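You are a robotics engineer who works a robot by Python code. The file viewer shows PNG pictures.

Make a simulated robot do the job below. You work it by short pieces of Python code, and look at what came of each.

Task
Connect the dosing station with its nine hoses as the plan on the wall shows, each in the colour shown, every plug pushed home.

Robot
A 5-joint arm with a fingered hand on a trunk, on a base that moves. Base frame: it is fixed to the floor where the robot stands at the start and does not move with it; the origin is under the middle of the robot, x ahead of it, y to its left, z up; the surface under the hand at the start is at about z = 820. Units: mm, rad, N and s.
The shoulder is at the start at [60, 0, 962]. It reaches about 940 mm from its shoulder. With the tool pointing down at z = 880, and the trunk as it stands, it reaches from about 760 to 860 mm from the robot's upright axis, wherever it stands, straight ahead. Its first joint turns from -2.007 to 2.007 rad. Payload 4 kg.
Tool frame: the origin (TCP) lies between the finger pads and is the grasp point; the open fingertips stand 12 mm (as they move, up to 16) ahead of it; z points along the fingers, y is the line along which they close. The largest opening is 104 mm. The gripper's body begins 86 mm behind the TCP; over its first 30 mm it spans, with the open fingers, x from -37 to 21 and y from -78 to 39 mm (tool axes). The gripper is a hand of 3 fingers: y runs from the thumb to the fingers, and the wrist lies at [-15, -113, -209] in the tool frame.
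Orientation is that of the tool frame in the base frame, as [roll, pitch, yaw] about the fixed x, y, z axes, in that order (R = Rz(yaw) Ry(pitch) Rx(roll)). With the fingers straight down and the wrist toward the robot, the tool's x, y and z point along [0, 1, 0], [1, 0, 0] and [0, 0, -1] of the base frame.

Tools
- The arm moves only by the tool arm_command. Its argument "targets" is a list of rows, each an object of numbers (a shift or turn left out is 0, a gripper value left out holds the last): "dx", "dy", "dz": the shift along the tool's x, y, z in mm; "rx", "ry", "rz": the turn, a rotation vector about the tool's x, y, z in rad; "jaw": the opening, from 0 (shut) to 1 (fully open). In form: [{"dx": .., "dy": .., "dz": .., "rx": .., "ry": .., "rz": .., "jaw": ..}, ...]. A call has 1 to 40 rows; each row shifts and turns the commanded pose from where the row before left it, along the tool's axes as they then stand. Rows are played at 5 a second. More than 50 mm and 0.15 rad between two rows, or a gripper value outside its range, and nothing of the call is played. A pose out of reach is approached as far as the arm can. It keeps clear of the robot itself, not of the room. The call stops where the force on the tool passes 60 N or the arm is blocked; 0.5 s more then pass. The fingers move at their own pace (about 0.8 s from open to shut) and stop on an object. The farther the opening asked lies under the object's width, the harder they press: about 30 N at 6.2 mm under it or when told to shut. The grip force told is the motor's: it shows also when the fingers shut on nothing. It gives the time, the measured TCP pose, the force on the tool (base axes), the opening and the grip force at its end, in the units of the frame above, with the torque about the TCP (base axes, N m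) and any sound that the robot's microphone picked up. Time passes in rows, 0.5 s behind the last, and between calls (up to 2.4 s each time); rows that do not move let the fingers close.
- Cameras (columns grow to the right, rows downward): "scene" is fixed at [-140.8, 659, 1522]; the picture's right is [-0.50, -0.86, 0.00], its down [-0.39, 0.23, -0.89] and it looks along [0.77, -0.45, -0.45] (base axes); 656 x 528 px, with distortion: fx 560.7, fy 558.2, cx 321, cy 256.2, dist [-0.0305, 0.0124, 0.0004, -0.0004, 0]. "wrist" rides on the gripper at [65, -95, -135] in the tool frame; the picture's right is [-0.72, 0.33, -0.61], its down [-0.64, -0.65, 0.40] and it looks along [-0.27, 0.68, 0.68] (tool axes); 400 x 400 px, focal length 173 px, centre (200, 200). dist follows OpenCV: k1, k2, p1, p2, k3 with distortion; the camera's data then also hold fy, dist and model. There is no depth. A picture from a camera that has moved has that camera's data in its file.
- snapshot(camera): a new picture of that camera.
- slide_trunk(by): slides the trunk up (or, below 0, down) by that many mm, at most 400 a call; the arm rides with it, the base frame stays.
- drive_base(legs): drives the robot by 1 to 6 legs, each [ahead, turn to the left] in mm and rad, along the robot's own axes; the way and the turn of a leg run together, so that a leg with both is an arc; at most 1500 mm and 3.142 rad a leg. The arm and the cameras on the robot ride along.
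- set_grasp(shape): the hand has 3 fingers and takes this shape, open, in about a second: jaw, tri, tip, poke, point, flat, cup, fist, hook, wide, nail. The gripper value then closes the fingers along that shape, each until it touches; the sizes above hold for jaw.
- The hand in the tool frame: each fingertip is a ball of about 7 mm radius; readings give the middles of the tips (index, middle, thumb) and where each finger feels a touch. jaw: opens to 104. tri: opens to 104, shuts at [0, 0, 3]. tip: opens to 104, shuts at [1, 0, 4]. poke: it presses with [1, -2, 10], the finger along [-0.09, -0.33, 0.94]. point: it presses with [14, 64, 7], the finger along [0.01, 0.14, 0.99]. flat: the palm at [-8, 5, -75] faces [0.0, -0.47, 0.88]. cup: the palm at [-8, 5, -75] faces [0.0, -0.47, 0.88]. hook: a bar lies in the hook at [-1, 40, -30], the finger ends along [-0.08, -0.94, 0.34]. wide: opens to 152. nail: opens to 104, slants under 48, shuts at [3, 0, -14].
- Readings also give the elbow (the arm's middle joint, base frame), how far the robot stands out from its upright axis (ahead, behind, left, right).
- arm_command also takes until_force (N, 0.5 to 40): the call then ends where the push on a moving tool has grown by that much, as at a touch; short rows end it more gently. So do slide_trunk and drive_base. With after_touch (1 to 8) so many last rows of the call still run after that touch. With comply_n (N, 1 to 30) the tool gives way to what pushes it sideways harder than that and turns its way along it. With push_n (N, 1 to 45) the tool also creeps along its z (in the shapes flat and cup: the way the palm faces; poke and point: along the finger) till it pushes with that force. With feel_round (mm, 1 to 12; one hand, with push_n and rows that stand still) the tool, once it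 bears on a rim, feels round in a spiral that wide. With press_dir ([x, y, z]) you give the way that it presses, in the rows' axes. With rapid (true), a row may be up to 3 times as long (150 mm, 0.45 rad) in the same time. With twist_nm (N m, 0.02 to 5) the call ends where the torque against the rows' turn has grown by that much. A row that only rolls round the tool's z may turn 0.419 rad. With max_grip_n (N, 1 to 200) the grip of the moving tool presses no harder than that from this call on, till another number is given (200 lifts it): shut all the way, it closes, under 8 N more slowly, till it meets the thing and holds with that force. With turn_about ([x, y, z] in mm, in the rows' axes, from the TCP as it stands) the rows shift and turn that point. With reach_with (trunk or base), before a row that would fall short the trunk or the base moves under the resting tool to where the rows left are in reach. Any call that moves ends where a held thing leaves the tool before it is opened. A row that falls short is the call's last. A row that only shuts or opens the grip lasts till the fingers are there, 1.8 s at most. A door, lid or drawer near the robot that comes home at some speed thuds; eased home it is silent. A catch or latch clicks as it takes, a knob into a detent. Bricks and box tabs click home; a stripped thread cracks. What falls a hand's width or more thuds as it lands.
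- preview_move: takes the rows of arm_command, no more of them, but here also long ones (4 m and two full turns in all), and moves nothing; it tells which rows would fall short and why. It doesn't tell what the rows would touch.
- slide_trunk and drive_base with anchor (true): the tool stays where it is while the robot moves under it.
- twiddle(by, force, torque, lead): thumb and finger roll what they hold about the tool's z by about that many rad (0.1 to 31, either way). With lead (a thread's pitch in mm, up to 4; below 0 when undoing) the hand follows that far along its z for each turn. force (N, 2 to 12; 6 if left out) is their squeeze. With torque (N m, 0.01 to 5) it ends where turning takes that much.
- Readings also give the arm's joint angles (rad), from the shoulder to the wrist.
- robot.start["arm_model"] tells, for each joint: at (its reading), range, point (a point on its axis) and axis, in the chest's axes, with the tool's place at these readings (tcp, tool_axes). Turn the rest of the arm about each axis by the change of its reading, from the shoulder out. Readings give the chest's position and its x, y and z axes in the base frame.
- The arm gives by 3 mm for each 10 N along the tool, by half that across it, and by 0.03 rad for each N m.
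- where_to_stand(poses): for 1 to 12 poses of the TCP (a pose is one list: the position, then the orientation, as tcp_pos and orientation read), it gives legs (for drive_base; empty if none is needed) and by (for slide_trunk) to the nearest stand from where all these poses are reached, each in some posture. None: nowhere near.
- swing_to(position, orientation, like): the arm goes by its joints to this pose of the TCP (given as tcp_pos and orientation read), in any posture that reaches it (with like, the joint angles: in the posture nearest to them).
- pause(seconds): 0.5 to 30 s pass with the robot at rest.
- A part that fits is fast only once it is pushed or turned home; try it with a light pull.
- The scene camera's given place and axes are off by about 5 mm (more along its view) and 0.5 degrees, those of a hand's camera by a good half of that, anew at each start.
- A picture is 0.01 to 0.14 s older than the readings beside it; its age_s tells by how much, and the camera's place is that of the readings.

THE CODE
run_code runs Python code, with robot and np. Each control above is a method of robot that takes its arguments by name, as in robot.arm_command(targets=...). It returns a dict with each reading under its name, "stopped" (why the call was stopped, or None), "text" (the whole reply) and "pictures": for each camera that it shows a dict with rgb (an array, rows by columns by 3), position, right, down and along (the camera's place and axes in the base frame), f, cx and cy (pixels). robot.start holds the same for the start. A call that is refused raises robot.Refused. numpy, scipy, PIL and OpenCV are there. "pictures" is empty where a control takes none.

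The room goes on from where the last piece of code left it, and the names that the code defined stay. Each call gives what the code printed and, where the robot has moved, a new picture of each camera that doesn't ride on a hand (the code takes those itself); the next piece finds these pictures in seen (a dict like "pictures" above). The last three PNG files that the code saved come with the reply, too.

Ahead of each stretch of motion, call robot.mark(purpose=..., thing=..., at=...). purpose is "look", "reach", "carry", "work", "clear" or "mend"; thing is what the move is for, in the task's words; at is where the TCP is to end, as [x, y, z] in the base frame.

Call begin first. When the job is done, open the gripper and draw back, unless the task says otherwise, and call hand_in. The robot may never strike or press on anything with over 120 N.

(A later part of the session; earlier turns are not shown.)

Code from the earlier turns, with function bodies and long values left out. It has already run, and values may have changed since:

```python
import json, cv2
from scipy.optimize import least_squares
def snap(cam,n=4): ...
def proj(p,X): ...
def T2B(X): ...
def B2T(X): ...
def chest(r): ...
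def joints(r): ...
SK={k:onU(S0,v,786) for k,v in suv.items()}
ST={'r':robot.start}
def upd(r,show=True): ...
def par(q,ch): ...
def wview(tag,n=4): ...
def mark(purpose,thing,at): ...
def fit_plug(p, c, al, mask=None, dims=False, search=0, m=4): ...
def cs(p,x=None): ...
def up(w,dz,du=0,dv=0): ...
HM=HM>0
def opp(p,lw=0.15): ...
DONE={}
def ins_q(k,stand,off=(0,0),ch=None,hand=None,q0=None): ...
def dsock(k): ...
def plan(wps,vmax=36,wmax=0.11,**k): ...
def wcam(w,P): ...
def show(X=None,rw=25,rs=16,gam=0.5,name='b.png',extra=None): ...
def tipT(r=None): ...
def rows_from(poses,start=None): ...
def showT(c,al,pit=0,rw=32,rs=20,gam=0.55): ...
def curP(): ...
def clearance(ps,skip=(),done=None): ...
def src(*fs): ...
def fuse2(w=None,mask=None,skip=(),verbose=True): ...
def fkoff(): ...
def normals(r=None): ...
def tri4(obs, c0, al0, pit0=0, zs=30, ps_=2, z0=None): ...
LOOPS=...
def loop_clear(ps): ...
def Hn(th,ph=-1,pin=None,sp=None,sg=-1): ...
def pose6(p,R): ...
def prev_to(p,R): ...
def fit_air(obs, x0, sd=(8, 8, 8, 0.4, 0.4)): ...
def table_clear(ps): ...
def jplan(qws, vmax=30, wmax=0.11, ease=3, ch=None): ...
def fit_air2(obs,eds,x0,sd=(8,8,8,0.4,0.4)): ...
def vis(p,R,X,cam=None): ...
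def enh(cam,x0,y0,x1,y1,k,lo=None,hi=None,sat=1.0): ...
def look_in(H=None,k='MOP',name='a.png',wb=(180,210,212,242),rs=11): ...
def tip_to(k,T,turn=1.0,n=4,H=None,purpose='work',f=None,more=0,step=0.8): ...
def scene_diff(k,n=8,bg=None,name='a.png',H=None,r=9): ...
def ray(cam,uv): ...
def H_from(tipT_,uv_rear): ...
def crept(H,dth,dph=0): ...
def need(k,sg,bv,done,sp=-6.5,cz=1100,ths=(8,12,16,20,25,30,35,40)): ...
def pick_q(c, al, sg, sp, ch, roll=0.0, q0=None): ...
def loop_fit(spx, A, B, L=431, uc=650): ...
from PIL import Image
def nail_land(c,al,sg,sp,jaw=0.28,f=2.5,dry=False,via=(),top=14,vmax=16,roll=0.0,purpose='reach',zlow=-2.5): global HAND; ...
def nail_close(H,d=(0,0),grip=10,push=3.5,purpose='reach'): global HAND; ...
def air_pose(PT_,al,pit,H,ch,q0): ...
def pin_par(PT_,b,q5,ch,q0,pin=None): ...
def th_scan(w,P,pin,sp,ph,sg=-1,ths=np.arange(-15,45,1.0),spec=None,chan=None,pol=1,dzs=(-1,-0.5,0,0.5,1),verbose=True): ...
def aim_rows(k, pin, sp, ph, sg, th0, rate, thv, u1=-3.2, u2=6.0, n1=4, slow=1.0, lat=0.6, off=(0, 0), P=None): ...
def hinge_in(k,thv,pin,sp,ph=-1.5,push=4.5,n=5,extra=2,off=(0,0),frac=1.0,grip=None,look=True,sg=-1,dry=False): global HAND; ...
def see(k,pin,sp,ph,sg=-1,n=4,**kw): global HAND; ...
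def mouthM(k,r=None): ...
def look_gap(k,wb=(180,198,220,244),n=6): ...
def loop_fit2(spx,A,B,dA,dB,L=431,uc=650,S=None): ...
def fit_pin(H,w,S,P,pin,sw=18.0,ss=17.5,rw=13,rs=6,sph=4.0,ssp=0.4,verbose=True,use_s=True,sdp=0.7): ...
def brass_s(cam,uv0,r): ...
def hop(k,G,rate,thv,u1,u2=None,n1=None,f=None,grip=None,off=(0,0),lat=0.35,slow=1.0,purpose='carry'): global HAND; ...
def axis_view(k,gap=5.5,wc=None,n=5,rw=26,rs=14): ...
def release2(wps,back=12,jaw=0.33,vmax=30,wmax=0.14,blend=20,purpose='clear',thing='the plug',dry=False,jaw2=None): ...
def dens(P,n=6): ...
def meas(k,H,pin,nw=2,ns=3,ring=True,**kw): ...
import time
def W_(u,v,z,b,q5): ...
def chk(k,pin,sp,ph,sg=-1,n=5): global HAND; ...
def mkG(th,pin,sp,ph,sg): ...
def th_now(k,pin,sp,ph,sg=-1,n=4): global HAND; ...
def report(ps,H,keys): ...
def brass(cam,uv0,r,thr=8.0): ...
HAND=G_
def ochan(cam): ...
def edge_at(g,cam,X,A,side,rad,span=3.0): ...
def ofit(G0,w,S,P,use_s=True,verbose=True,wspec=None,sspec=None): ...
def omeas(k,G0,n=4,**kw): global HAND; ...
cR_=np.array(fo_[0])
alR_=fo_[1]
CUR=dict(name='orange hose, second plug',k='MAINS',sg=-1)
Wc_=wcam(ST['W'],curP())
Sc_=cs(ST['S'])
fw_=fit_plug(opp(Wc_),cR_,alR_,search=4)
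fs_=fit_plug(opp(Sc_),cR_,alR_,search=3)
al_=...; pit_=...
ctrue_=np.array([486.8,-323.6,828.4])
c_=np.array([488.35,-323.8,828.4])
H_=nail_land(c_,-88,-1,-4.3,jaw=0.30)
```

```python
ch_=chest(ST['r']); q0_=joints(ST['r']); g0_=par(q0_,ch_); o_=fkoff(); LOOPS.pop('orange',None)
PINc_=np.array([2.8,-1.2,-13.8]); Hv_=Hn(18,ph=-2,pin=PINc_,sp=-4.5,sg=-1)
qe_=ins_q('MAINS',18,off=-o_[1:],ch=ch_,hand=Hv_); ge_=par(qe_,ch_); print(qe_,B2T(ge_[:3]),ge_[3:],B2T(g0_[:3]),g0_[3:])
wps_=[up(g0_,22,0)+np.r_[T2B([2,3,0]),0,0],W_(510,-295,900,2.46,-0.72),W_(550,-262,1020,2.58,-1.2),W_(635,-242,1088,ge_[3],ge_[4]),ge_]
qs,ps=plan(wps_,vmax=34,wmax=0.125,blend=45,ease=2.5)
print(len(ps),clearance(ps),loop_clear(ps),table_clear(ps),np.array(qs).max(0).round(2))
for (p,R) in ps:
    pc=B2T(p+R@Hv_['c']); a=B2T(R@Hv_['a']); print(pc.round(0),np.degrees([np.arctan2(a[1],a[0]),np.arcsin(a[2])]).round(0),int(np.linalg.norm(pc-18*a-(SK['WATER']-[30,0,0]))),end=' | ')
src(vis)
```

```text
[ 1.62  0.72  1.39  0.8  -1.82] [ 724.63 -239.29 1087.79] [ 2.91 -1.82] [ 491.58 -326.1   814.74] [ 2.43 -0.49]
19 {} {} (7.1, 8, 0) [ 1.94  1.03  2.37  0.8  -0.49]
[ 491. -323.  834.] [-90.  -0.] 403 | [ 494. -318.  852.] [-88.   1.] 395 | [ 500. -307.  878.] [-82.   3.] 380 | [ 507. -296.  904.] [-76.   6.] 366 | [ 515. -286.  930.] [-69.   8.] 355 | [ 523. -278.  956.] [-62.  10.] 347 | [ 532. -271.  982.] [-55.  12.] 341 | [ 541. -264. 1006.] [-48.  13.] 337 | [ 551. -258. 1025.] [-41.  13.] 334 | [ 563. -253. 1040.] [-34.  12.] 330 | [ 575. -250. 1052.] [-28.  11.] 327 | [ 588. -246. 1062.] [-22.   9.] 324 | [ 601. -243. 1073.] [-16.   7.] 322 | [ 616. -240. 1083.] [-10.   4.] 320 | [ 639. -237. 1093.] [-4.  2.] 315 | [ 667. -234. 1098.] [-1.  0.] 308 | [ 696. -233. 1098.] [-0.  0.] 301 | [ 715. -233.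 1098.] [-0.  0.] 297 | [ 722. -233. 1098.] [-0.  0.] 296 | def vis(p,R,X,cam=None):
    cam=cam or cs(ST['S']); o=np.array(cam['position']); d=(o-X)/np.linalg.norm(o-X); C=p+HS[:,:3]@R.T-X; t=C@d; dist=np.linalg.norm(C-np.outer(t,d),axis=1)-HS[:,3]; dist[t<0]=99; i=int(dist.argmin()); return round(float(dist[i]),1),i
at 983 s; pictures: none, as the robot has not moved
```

```python
def ofit2(G0,w,P,php=-4.0,sph=1.5,verbose=True,zp=-13.6,sz=0.8):
    p,R=P; W=wcam(w,P); im=W['rgb'].astype(float); gw=cv2.GaussianBlur((im[...,0]-im[...,2]),(0,0),0.4); gw=gw/np.percentile(gw[212:242,192:214],85)*0.5
    x0=np.r_[G0['th'],php,G0['sp'],G0['pin'][1],G0['pin'][2]]; x=x0.copy(); rr=lambda s: 7.75 if s>-11 else np.interp(s,[-18.5,-11],[4.2,5.6])
    spec=[(1,s) for s in (-8,-5,-2,1,4,7)]+[(-1,-10),(-1,-8.5),(1,-17),(1,-18),(-1,-16.5),(-1,-18)]
    mk=lambda x: mkG(x[0],np.array([G0['pin'][0],x[3],x[4]]),x[2],x[1],-1)
    def dist(G,side,s,uv,dr):
        X=p+R@(G['c']+s*G['a']); A=R@G['a']; n=np.cross(A,X-W['position']); n/=np.linalg.norm(n); e=proj(W,np.array([X+side*n*(rr(s)+dr),X+side*n*(rr(s)+dr)+A])); d=e[1]-e[0]; d/=np.linalg.norm(d); v=uv-e[0]; return d[0]*v[1]-d[1]*v[0]
    x=np.r_[x,0]
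    for it in range(4):
        G=mk(x); E=[]
        for side,s in spec:
            uv=edge_at(gw,W,p+R@(G['c']+s*G['a']),R@G['a'],side,rr(s),span=3.5)
            if uv is not None: E.append((side,s,uv))
        def f(x):
            G=mk(x); return np.array([(x[0]-x0[0])/20,(x[1]-php)/sph,(x[2]-x0[2])/0.3,(x[3]+1.2)/0.5,(x[4]-zp)/sz,x[5]/0.3]+[dist(G,sd,s,uv,x[5])/(0.3 if s>-11 else 0.6) for sd,s,uv in E])
        s_=least_squares(f,x,loss='soft_l1',max_nfev=8); x=s_.x
    G=mk(x)
    if verbose: print('theta',x[0].round(1),'phi',x[1].round(1),'pin',G['pin'].round(1),'dr',x[5].round(2),len(E),s_.fun.round(1))
    return G
def omeas2(k,G0,n=4,**kw):
    global HAND
    w=wview('at '+k,n); ST['W']=w; w['scene']=ST['S']=snap('scene',n); P=fuse2(mask=HM,skip=tuple(DONE)); G=ofit2(G0,w,P,**kw); HAND=G; p,R=P
    G['tip']=B2T(p+R@(G['c']+23*G['a']))-SK[k]; print('   t',ST['r']['t'],'tip',G['tip'].round(1),'dir',tipT()[1],'pinch',(B2T(p+R@G['pin'])-SK[k]).round(1)); return G
G0_=ofit2(mkG(18,PINc_,-4.0,-8,-1),ST['W'],curP(),php=-10,sph=5)
mark('carry',CUR['name']+' to MAINS',ge_[:3])
rows_=rows_from(ps); rows_[0]['jaw']=0.0
r=upd(robot.arm_command(targets=rows_,max_grip_n=18)); normals()
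G1_=omeas2('MAINS',mkG(18,PINc_,-4.0,-4,-1))
p,R=curP(); show(p+R@(HAND['c']+4*HAND['a']),rw=28,rs=20,gam=0.5,extra=dsock('MAINS'))
```

```text
theta 20.7 phi -10.4 pin [  2.8  -0.9 -15.4] dr 0.05 12 [ 0.1 -0.1 -0.   0.6 -2.2  0.2 -0.1 -0.1  0.2  0.2 -0.1 -0.4 -0.5  0.2 -0.2 -0.1  0.1  0.1]
t 986.9 stop None tcpT [ 724.65 -238.47 1084.6 ] F_T [-0.01  0.61  0.3 ] Tq [-0.   -0.03 -0.01] w 10.9 gf 7.9 tips [[3.4, 11.3, -13.6], [-8.7, -2.4, -58.6], [2.7, -14.9, -14.9]] q [ 1.62  0.73  1.38  0.81 -1.82] base [ 104.34 -239.79] 90.9 cz 1238.9 {'touch': [[3.6, 8.7, -14.1], None, [1.5, -9.2, -14.9]], "joints allow a turn about the tool's z of": [0.0, 0.0]}
normals [[0.2, -2.6, -0.5], None, [-1.2, 5.7, 0.0]]
fuse ['FOAM'] shift [ 0.25  1.25 -0.13] res/sg [ 0.5 -0.3] vs reading [ 0.09  0.51 -0.43] []
theta 19.6 phi -3.9 pin [  2.8  -1.1 -13.9] dr 0.26 12 [ 0.1  0.1  0.   0.2 -0.4  0.9 -0.4 -0.8  0.2  0.5  0.2 -0.2  0.1 -0.5 -0.2 -0.   0.6  0.9]
   t 986.9 tip [-21.4   0.   -3.9] dir [-2.79 -0.32] pinch [-48.4   1.3  -3.7]
at 988 s; pictures: scene, b.png
```

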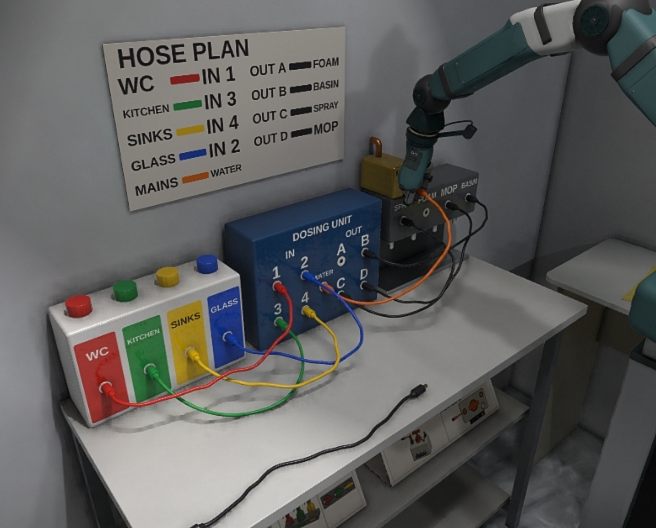

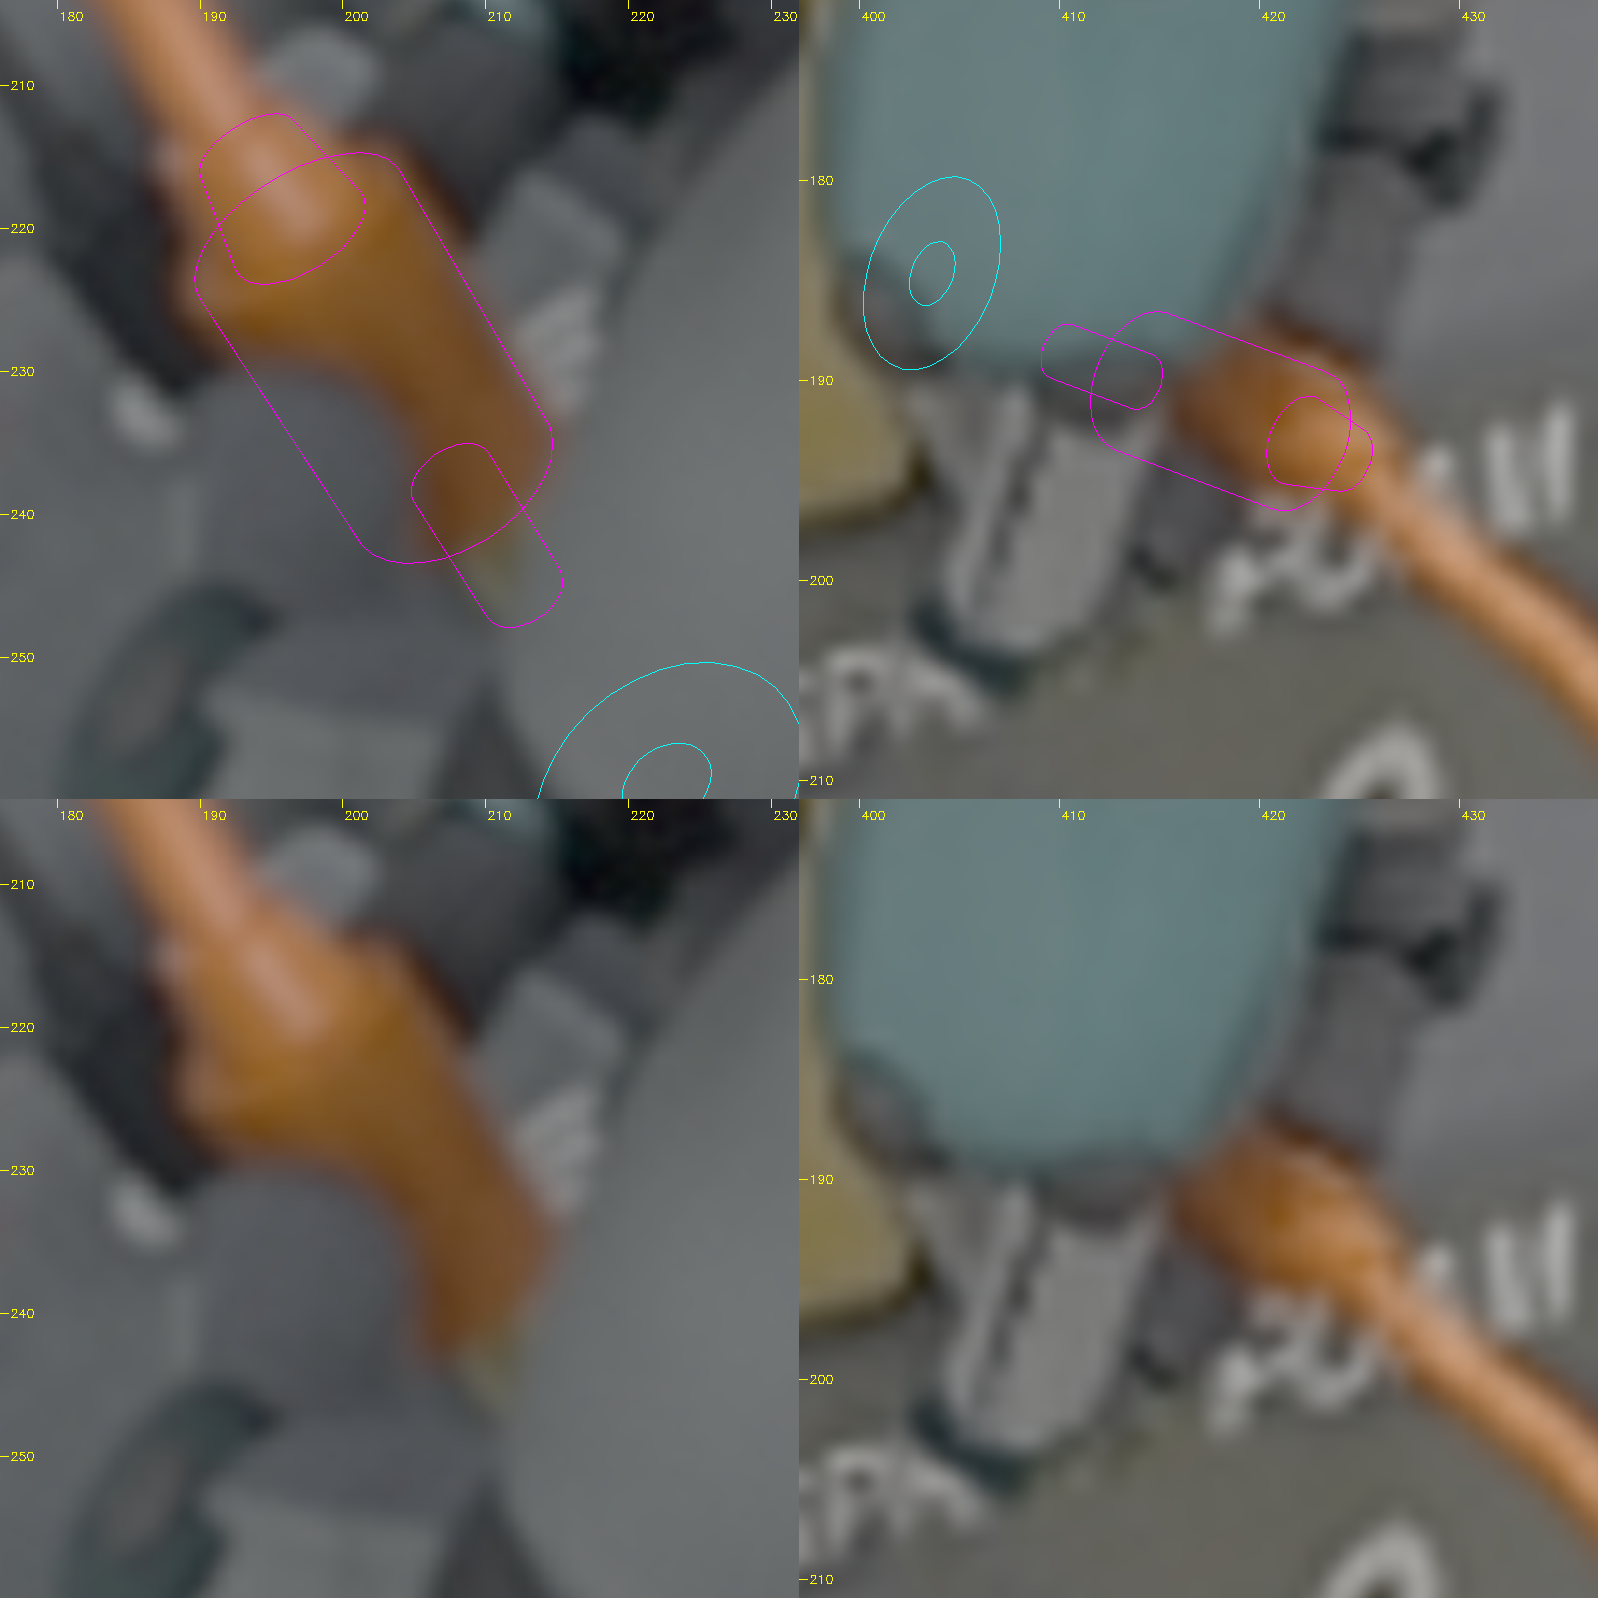

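```python
G2_=omeas2('MAINS',G1_,n=3); tA_=ST['r']['t']
r=hop('MAINS',G2_,-0.3,G2_['th']+0.5,-5.0,n1=3,off=(-0.3,-0.8)); normals()
G3_=omeas2('MAINS',G2_,n=3); p,R=curP(); show(p+R@(HAND['c']+4*HAND['a']),rw=28,rs=20,gam=0.5,extra=dsock('MAINS')); Image.open('b.png').save('a.png')
if abs(G3_['th']-G2_['th'])<5:
    r=hop('MAINS',G3_,-0.3,G3_['th']+0.5,-2.5,u2=7,n1=1,f=3.0,off=(-0.3,-0.8)); normals()
    G4_=omeas2('MAINS',G3_,n=5); print(mouthM('MAINS'),clearance([curP()]))
    p,R=curP(); show(p+R@(HAND['c']+4*HAND['a']),rw=28,rs=20,gam=0.5,extra=dsock('MAINS'))
```

```text
fuse ['FOAM'] shift [ 0.19  1.25 -0.17] res/sg [ 0.5 -0.3] vs reading [ 0.02  0.48 -0.45] []
theta 13.8 phi -3.9 pin [  2.8  -1.2 -13.7] dr 0.28 12 [-0.3  0.1  0.   0.1 -0.2  0.9 -0.4 -0.8 -0.1  0.2  0.5  0.1  0.1 -0.6  0.   0.   1.   1.2]
   t 986.9 tip [-21.5   1.6  -1.9] dir [0.94 4.18] pinch [-48.4   1.1  -3.8]
  hop 991.6 3 rows F [0.1 0.7 0.5] w 10.8 8.1 q5 -1.81 
normals [[0.7, -2.8, -0.5], None, [-0.2, 5.9, 0.7]]
fuse ['A', 'FOAM'] shift [ 0.24  0.95 -0.39] res/sg [-0.1  0.3  0.5 -0.5] vs reading [-0.13  1.3  -2.41] []
theta 8.3 phi -3.9 pin [  2.8  -1.  -14. ] dr 0.11 12 [-0.3  0.1  0.   0.3 -0.5  0.4 -0.6 -0.2  0.1  0.8  0.4 -0.5 -0.  -1.  -0.3 -0.1  1.1  1.3]
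   t 991.6 tip [-5.1  0.9  2.6] dir [3.4  5.02] pinch [-31.9  -0.7   0.3]
at 992 s; pictures: scene, b.png, a.png
```

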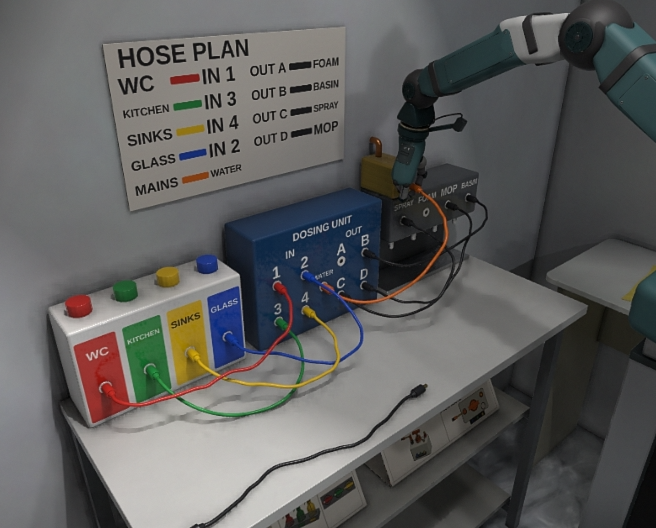

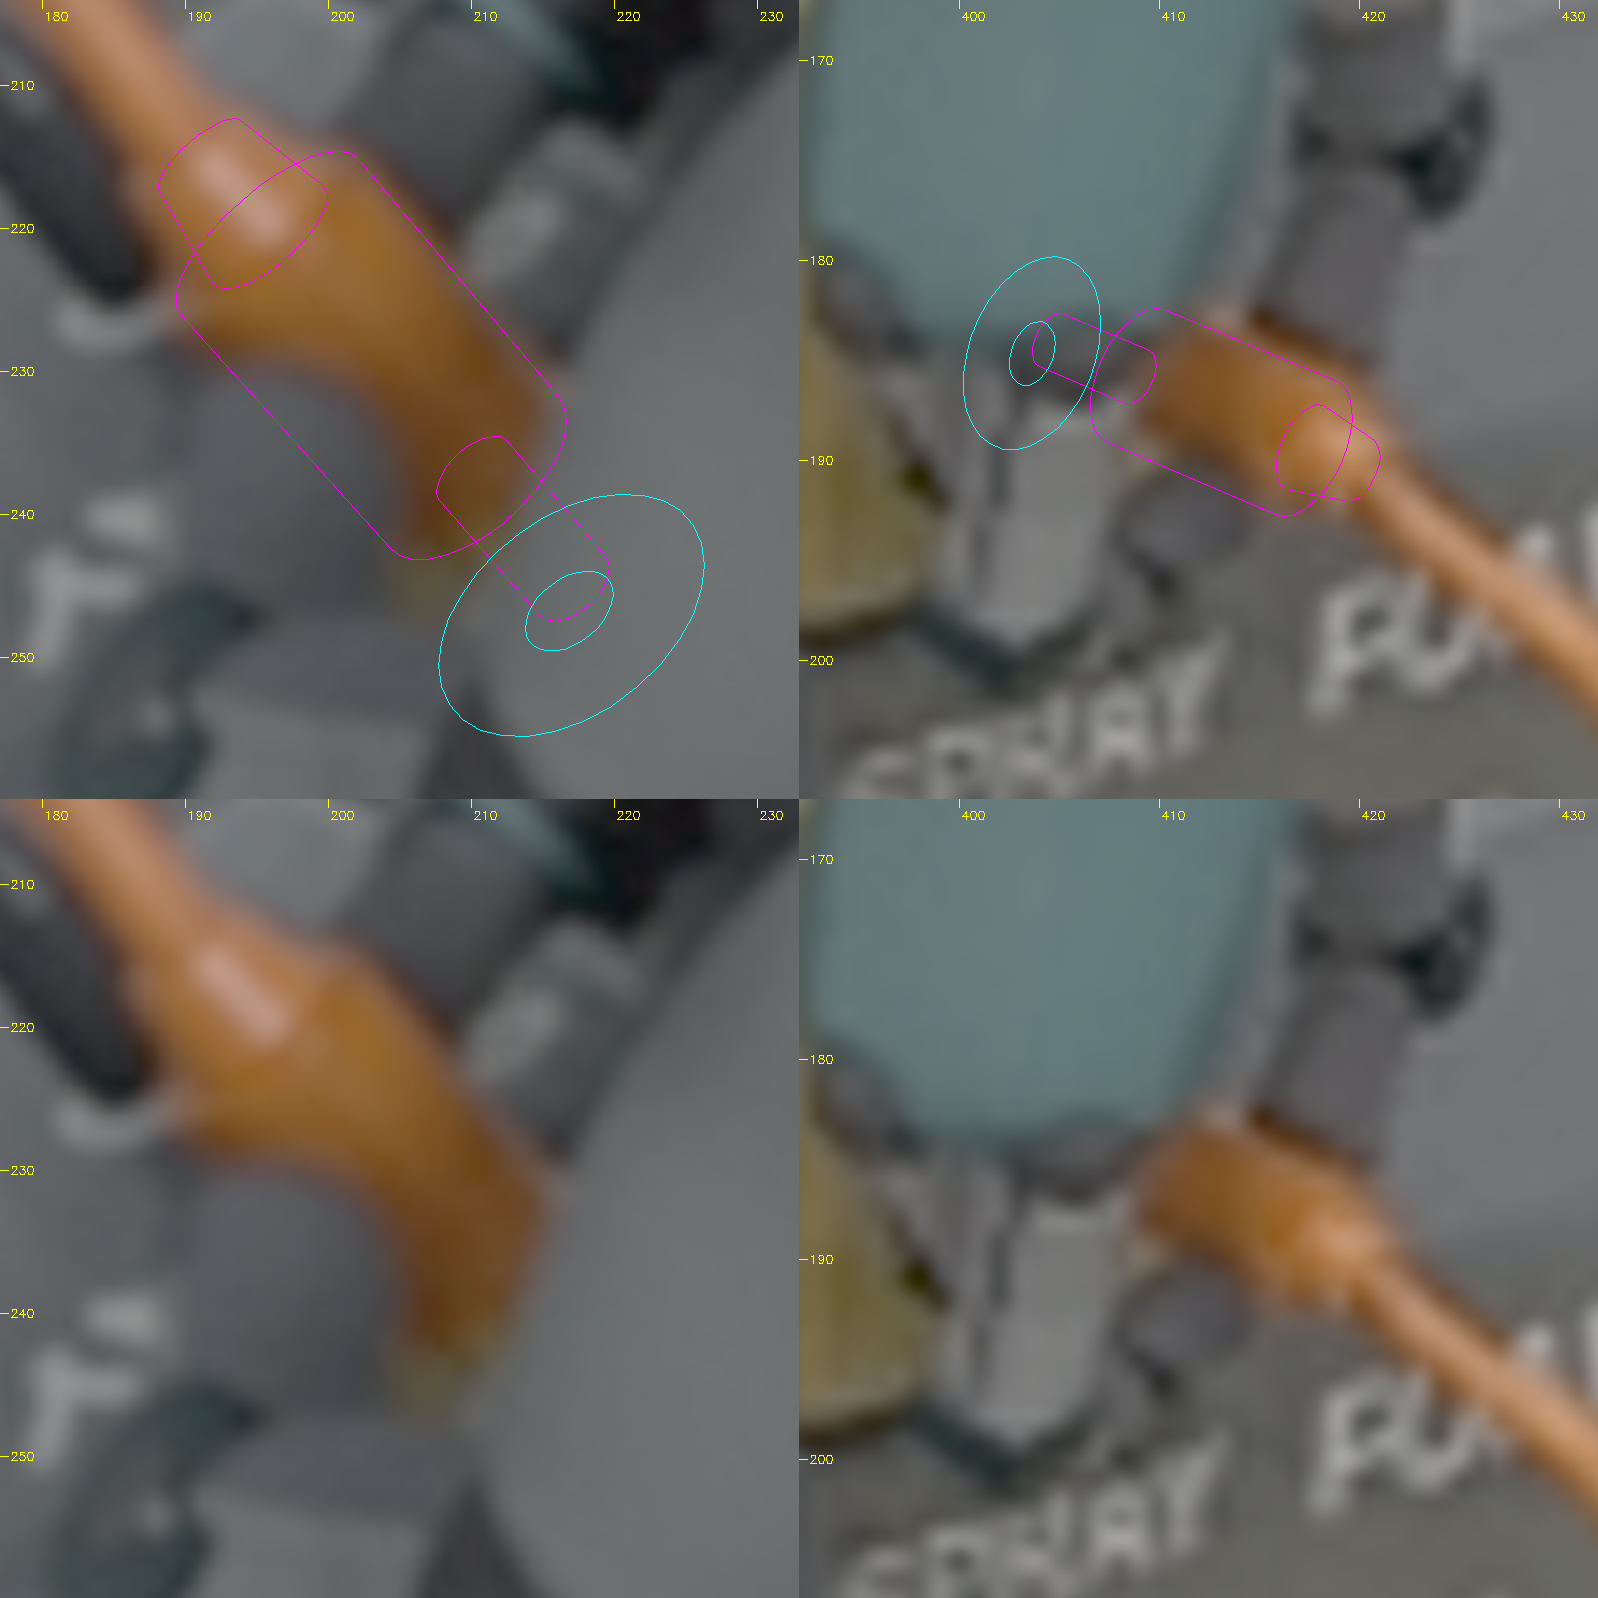

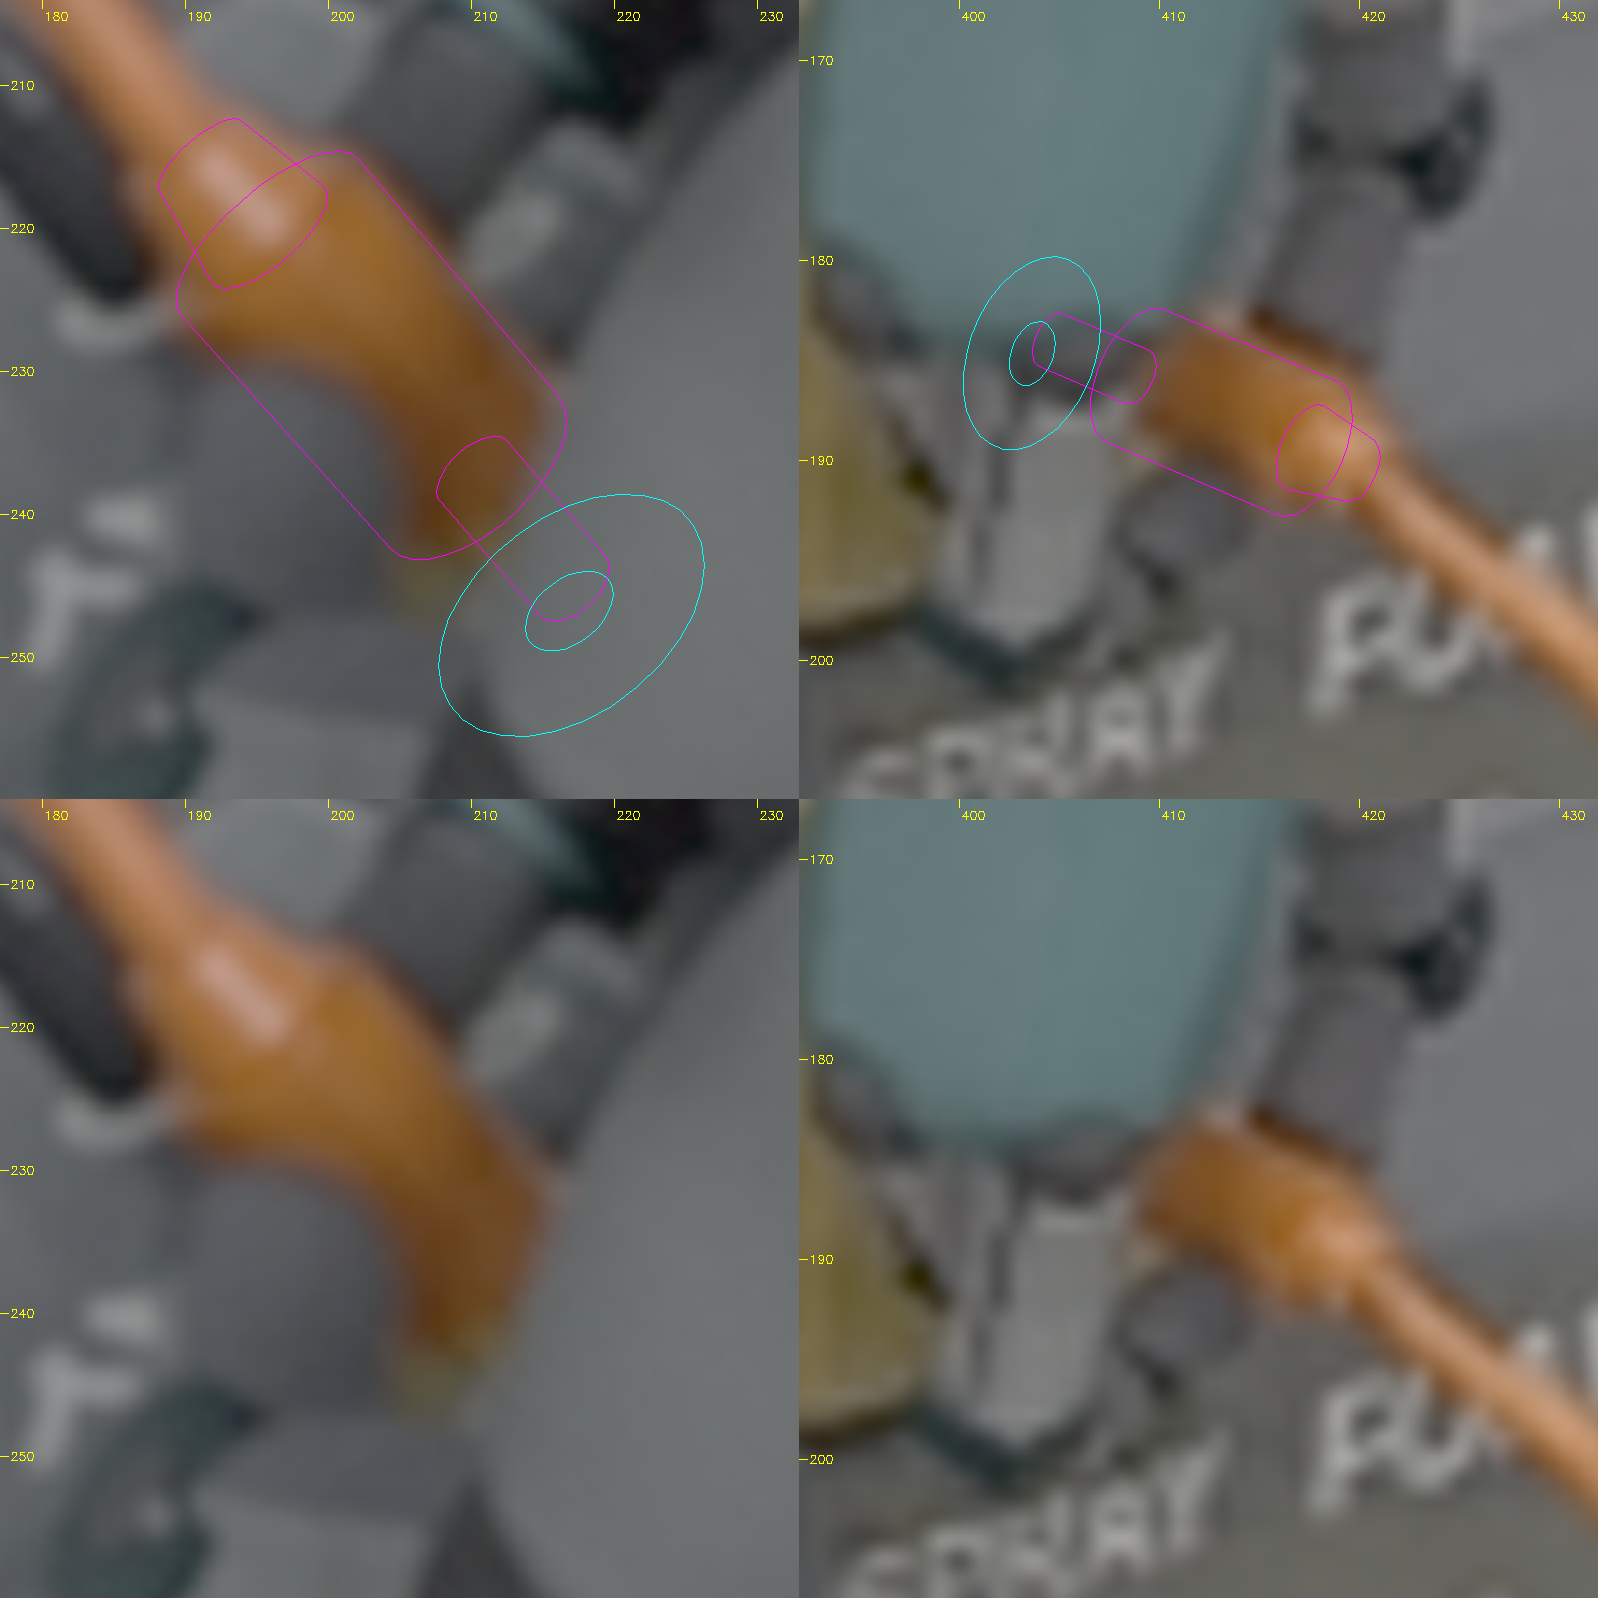

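```python
def quick(k,G0,n=2,**kw):
    global HAND
    t0=time.time(); w=wview('at '+k,n); t0=(t0+time.time())/2; ST['W']=w; w['scene']=ST['S']; P=fuse2(mask=HM,skip=tuple(DONE),verbose=False); G=ofit2(G0,w,P,**kw); HAND=G; p,R=P; G['wall']=t0
    G['tip']=B2T(p+R@(G['c']+23*G['a']))-SK[k]; print('   t',ST['r']['t'],'tip',G['tip'].round(1),'dir',tipT()[1],'pinch',(B2T(p+R@G['pin'])-SK[k]).round(1),'cpu',round(time.time()-t0,2)); return G
def hop2(k,G,rate,thv,u1,u2=None,n1=2,f=None,grip=None,off=(0,0),slow=1.0):
    global HAND
    lat=min(2.4,time.time()-G['wall']+0.15); sg=np.sign(G['a'][0])
    rows,ps,H=aim_rows(k,G['pin'],G['sp'],G['ph0'],sg,G['th'],rate,thv,u1=u1,u2=u1 if u2 is None else u2,n1=n1,slow=slow,lat=lat,off=off); kw={} if f is None else dict(until_force=f)
    if grip: kw['max_grip_n']=grip; rows[0]['jaw']=0.0
    mark('carry' if u2 is None else 'work',CUR['name']+' to '+k if u2 is None else 'push the plug into '+k,ps[-1][0]); r=upd(robot.arm_command(targets=rows,**kw),False); print('  hop',r['t'],'lat',round(lat,2),len(rows),'rows F',B2T(r['force']).round(1),'w',r['width'],r['gripper_force'],(r['stopped'] or '')[:30]); return r
G4_=quick('MAINS',mkG(2,G3_['pin'],-4.0,-4,-1),php=-4)
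r=hop2('MAINS',G4_,-1.6,12,-3.5,n1=3,grip=26,off=(-0.3,-1.3))
G5_=quick('MAINS',mkG(G4_['th']-2,G4_['pin'],-4.0,-3,-1),php=-3)
r=hop2('MAINS',G5_,-1.3,12,-2.0,u2=5,n1=1,f=2.5,off=(-0.3,-1.3))
G6_=quick('MAINS',mkG(G5_['th']-2,G5_['pin'],-4.0,-3,-1),php=-3); ST['S']=snap('scene',2); print(clearance([curP()])); normals()
p,R=curP(); show(p+R@(HAND['c']+4*HAND['a']),rw=28,rs=20,gam=0.5,extra=dsock('MAINS')); Image.open('b.png').save('a.png')
if G6_['tip'][0]>1.3:
    r=hinge_in('MAINS',22,G6_['pin'],-4.0,ph=-2,push=4.0,n=6,extra=2,off=(G6_['tip'][1]*0.7,G6_['tip'][2]*0.7),frac=1.0,look=False,sg=-1)
    G7_=omeas2('MAINS',mkG(20,G6_['pin'],-4.0,-2,-1),php=-2); p,R=curP(); show(p+R@(HAND['c']+4*HAND['a']),rw=28,rs=20,gam=0.5,extra=dsock('MAINS'))
```

```text
theta -1.7 phi -3.9 pin [  2.8  -1.2 -13.7] dr 0.12 12 [-0.2  0.1  0.   0.1 -0.1  0.4 -0.6 -0.6  0.   1.   0.4 -0.3  0.2 -1.1  0.   0.   0.9  0.9]
   t 991.6 tip [-5.7  3.7  6. ] dir [ 9.69 12.81] pinch [-31.7  -0.7   0. ] cpu 4.59
  hop 995.7 lat 2.4 3 rows F [-0.7  0.2 -1. ] w 10.6 11.8 
theta -1.1 phi -2.9 pin [  2.8  -1.2 -13.6] dr -0.04 12 [ 0.1  0.1 -0.   0.   0.  -0.1 -0.5 -0.5 -0.5  0.5  0.8  0.1 -0.2 -1.2  0.1  0.3  1.6  1.8]
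   t 995.7 tip [-2.4 -2.  -4.6] dir [8.5  9.55] pinch [-28.7  -5.9  -9.1] cpu 2.55
  hop 997.9 lat 2.4 8 rows F [-1.9  0.6 -1.2] w 10.8 16.9 stopped in row 7: the force on
theta -2.9 phi -2.9 pin [  2.8  -0.9 -14.1] dr -0.04 12 [ 0.   0.   0.   0.6 -0.7 -0.1 -0.4 -0.5 -0.1  0.5  0.5 -0.1 -0.2 -1.9 -0.   0.1  1.4  1.6]
   t 997.9 tip [ 1.5  0.5 -1.4] dir [ 9.22 11.64] pinch [-24.6  -3.7  -6.8] cpu 1.84
{'disp': (20.5, 3), 'mains': (6.2, 3)}
normals [[0.2, -2.9, -1.4], None, [0.1, 3.7, -0.3]]
pinch [-24.63  -3.75  -6.82] shift [0.   4.09 5.86]
[ 1.62  0.76  1.33  0.77 -1.87] 0.029 {'disp': (21.0, 0), 'mains': (6.8, 1)}
t 999.6 stop None tcpT [ 750.64 -241.18 1087.  ] F_T [-4.18 -2.19 -5.1 ] Tq [ 0.02 -0.   -0.02] w 9.8 gf 26.5 tips [[3.4, 11.0, -13.9], [-8.7, -2.4, -58.6], [2.8, -13.1, -14.8]] q [ 1.62  0.77  1.32  0.78 -1.87] base [ 104.34 -239.79] 90.9 cz 1238.9 {'mean force': [-3.27, -2.47, -5.91], 'touch': [[3.4, 6.8, -12.2], None, [3.2, -8.3, -14.9]], "joints allow a turn about the tool's z of": [0.0, 0.0]}
normals [[0.0, -4.2, 1.7], None, [0.4, 4.8, -0.1]]
HEARD None
fuse ['A', 'FOAM'] shift [ 0.71  1.31 -0.66] res/sg [-0.2  1.   0.6 -0.8] vs reading [ 0.12  0.54 -1.35] []
theta 13.1 phi -1.9 pin [  2.8  -1.  -14.1] dr 0.08 12 [-0.3  0.1  0.   0.4 -0.6  0.3  0.6 -0.4 -0.7 -0.   0.6 -0.   0.  -1.  -0.4 -0.2  0.8  0.8]
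   t 999.6 tip [3.5 1.1 0.4] dir [5.17 6.54] pinch [-23.2  -1.3  -2.7]
at 1000 s; pictures: scene, a.png, b.png
```

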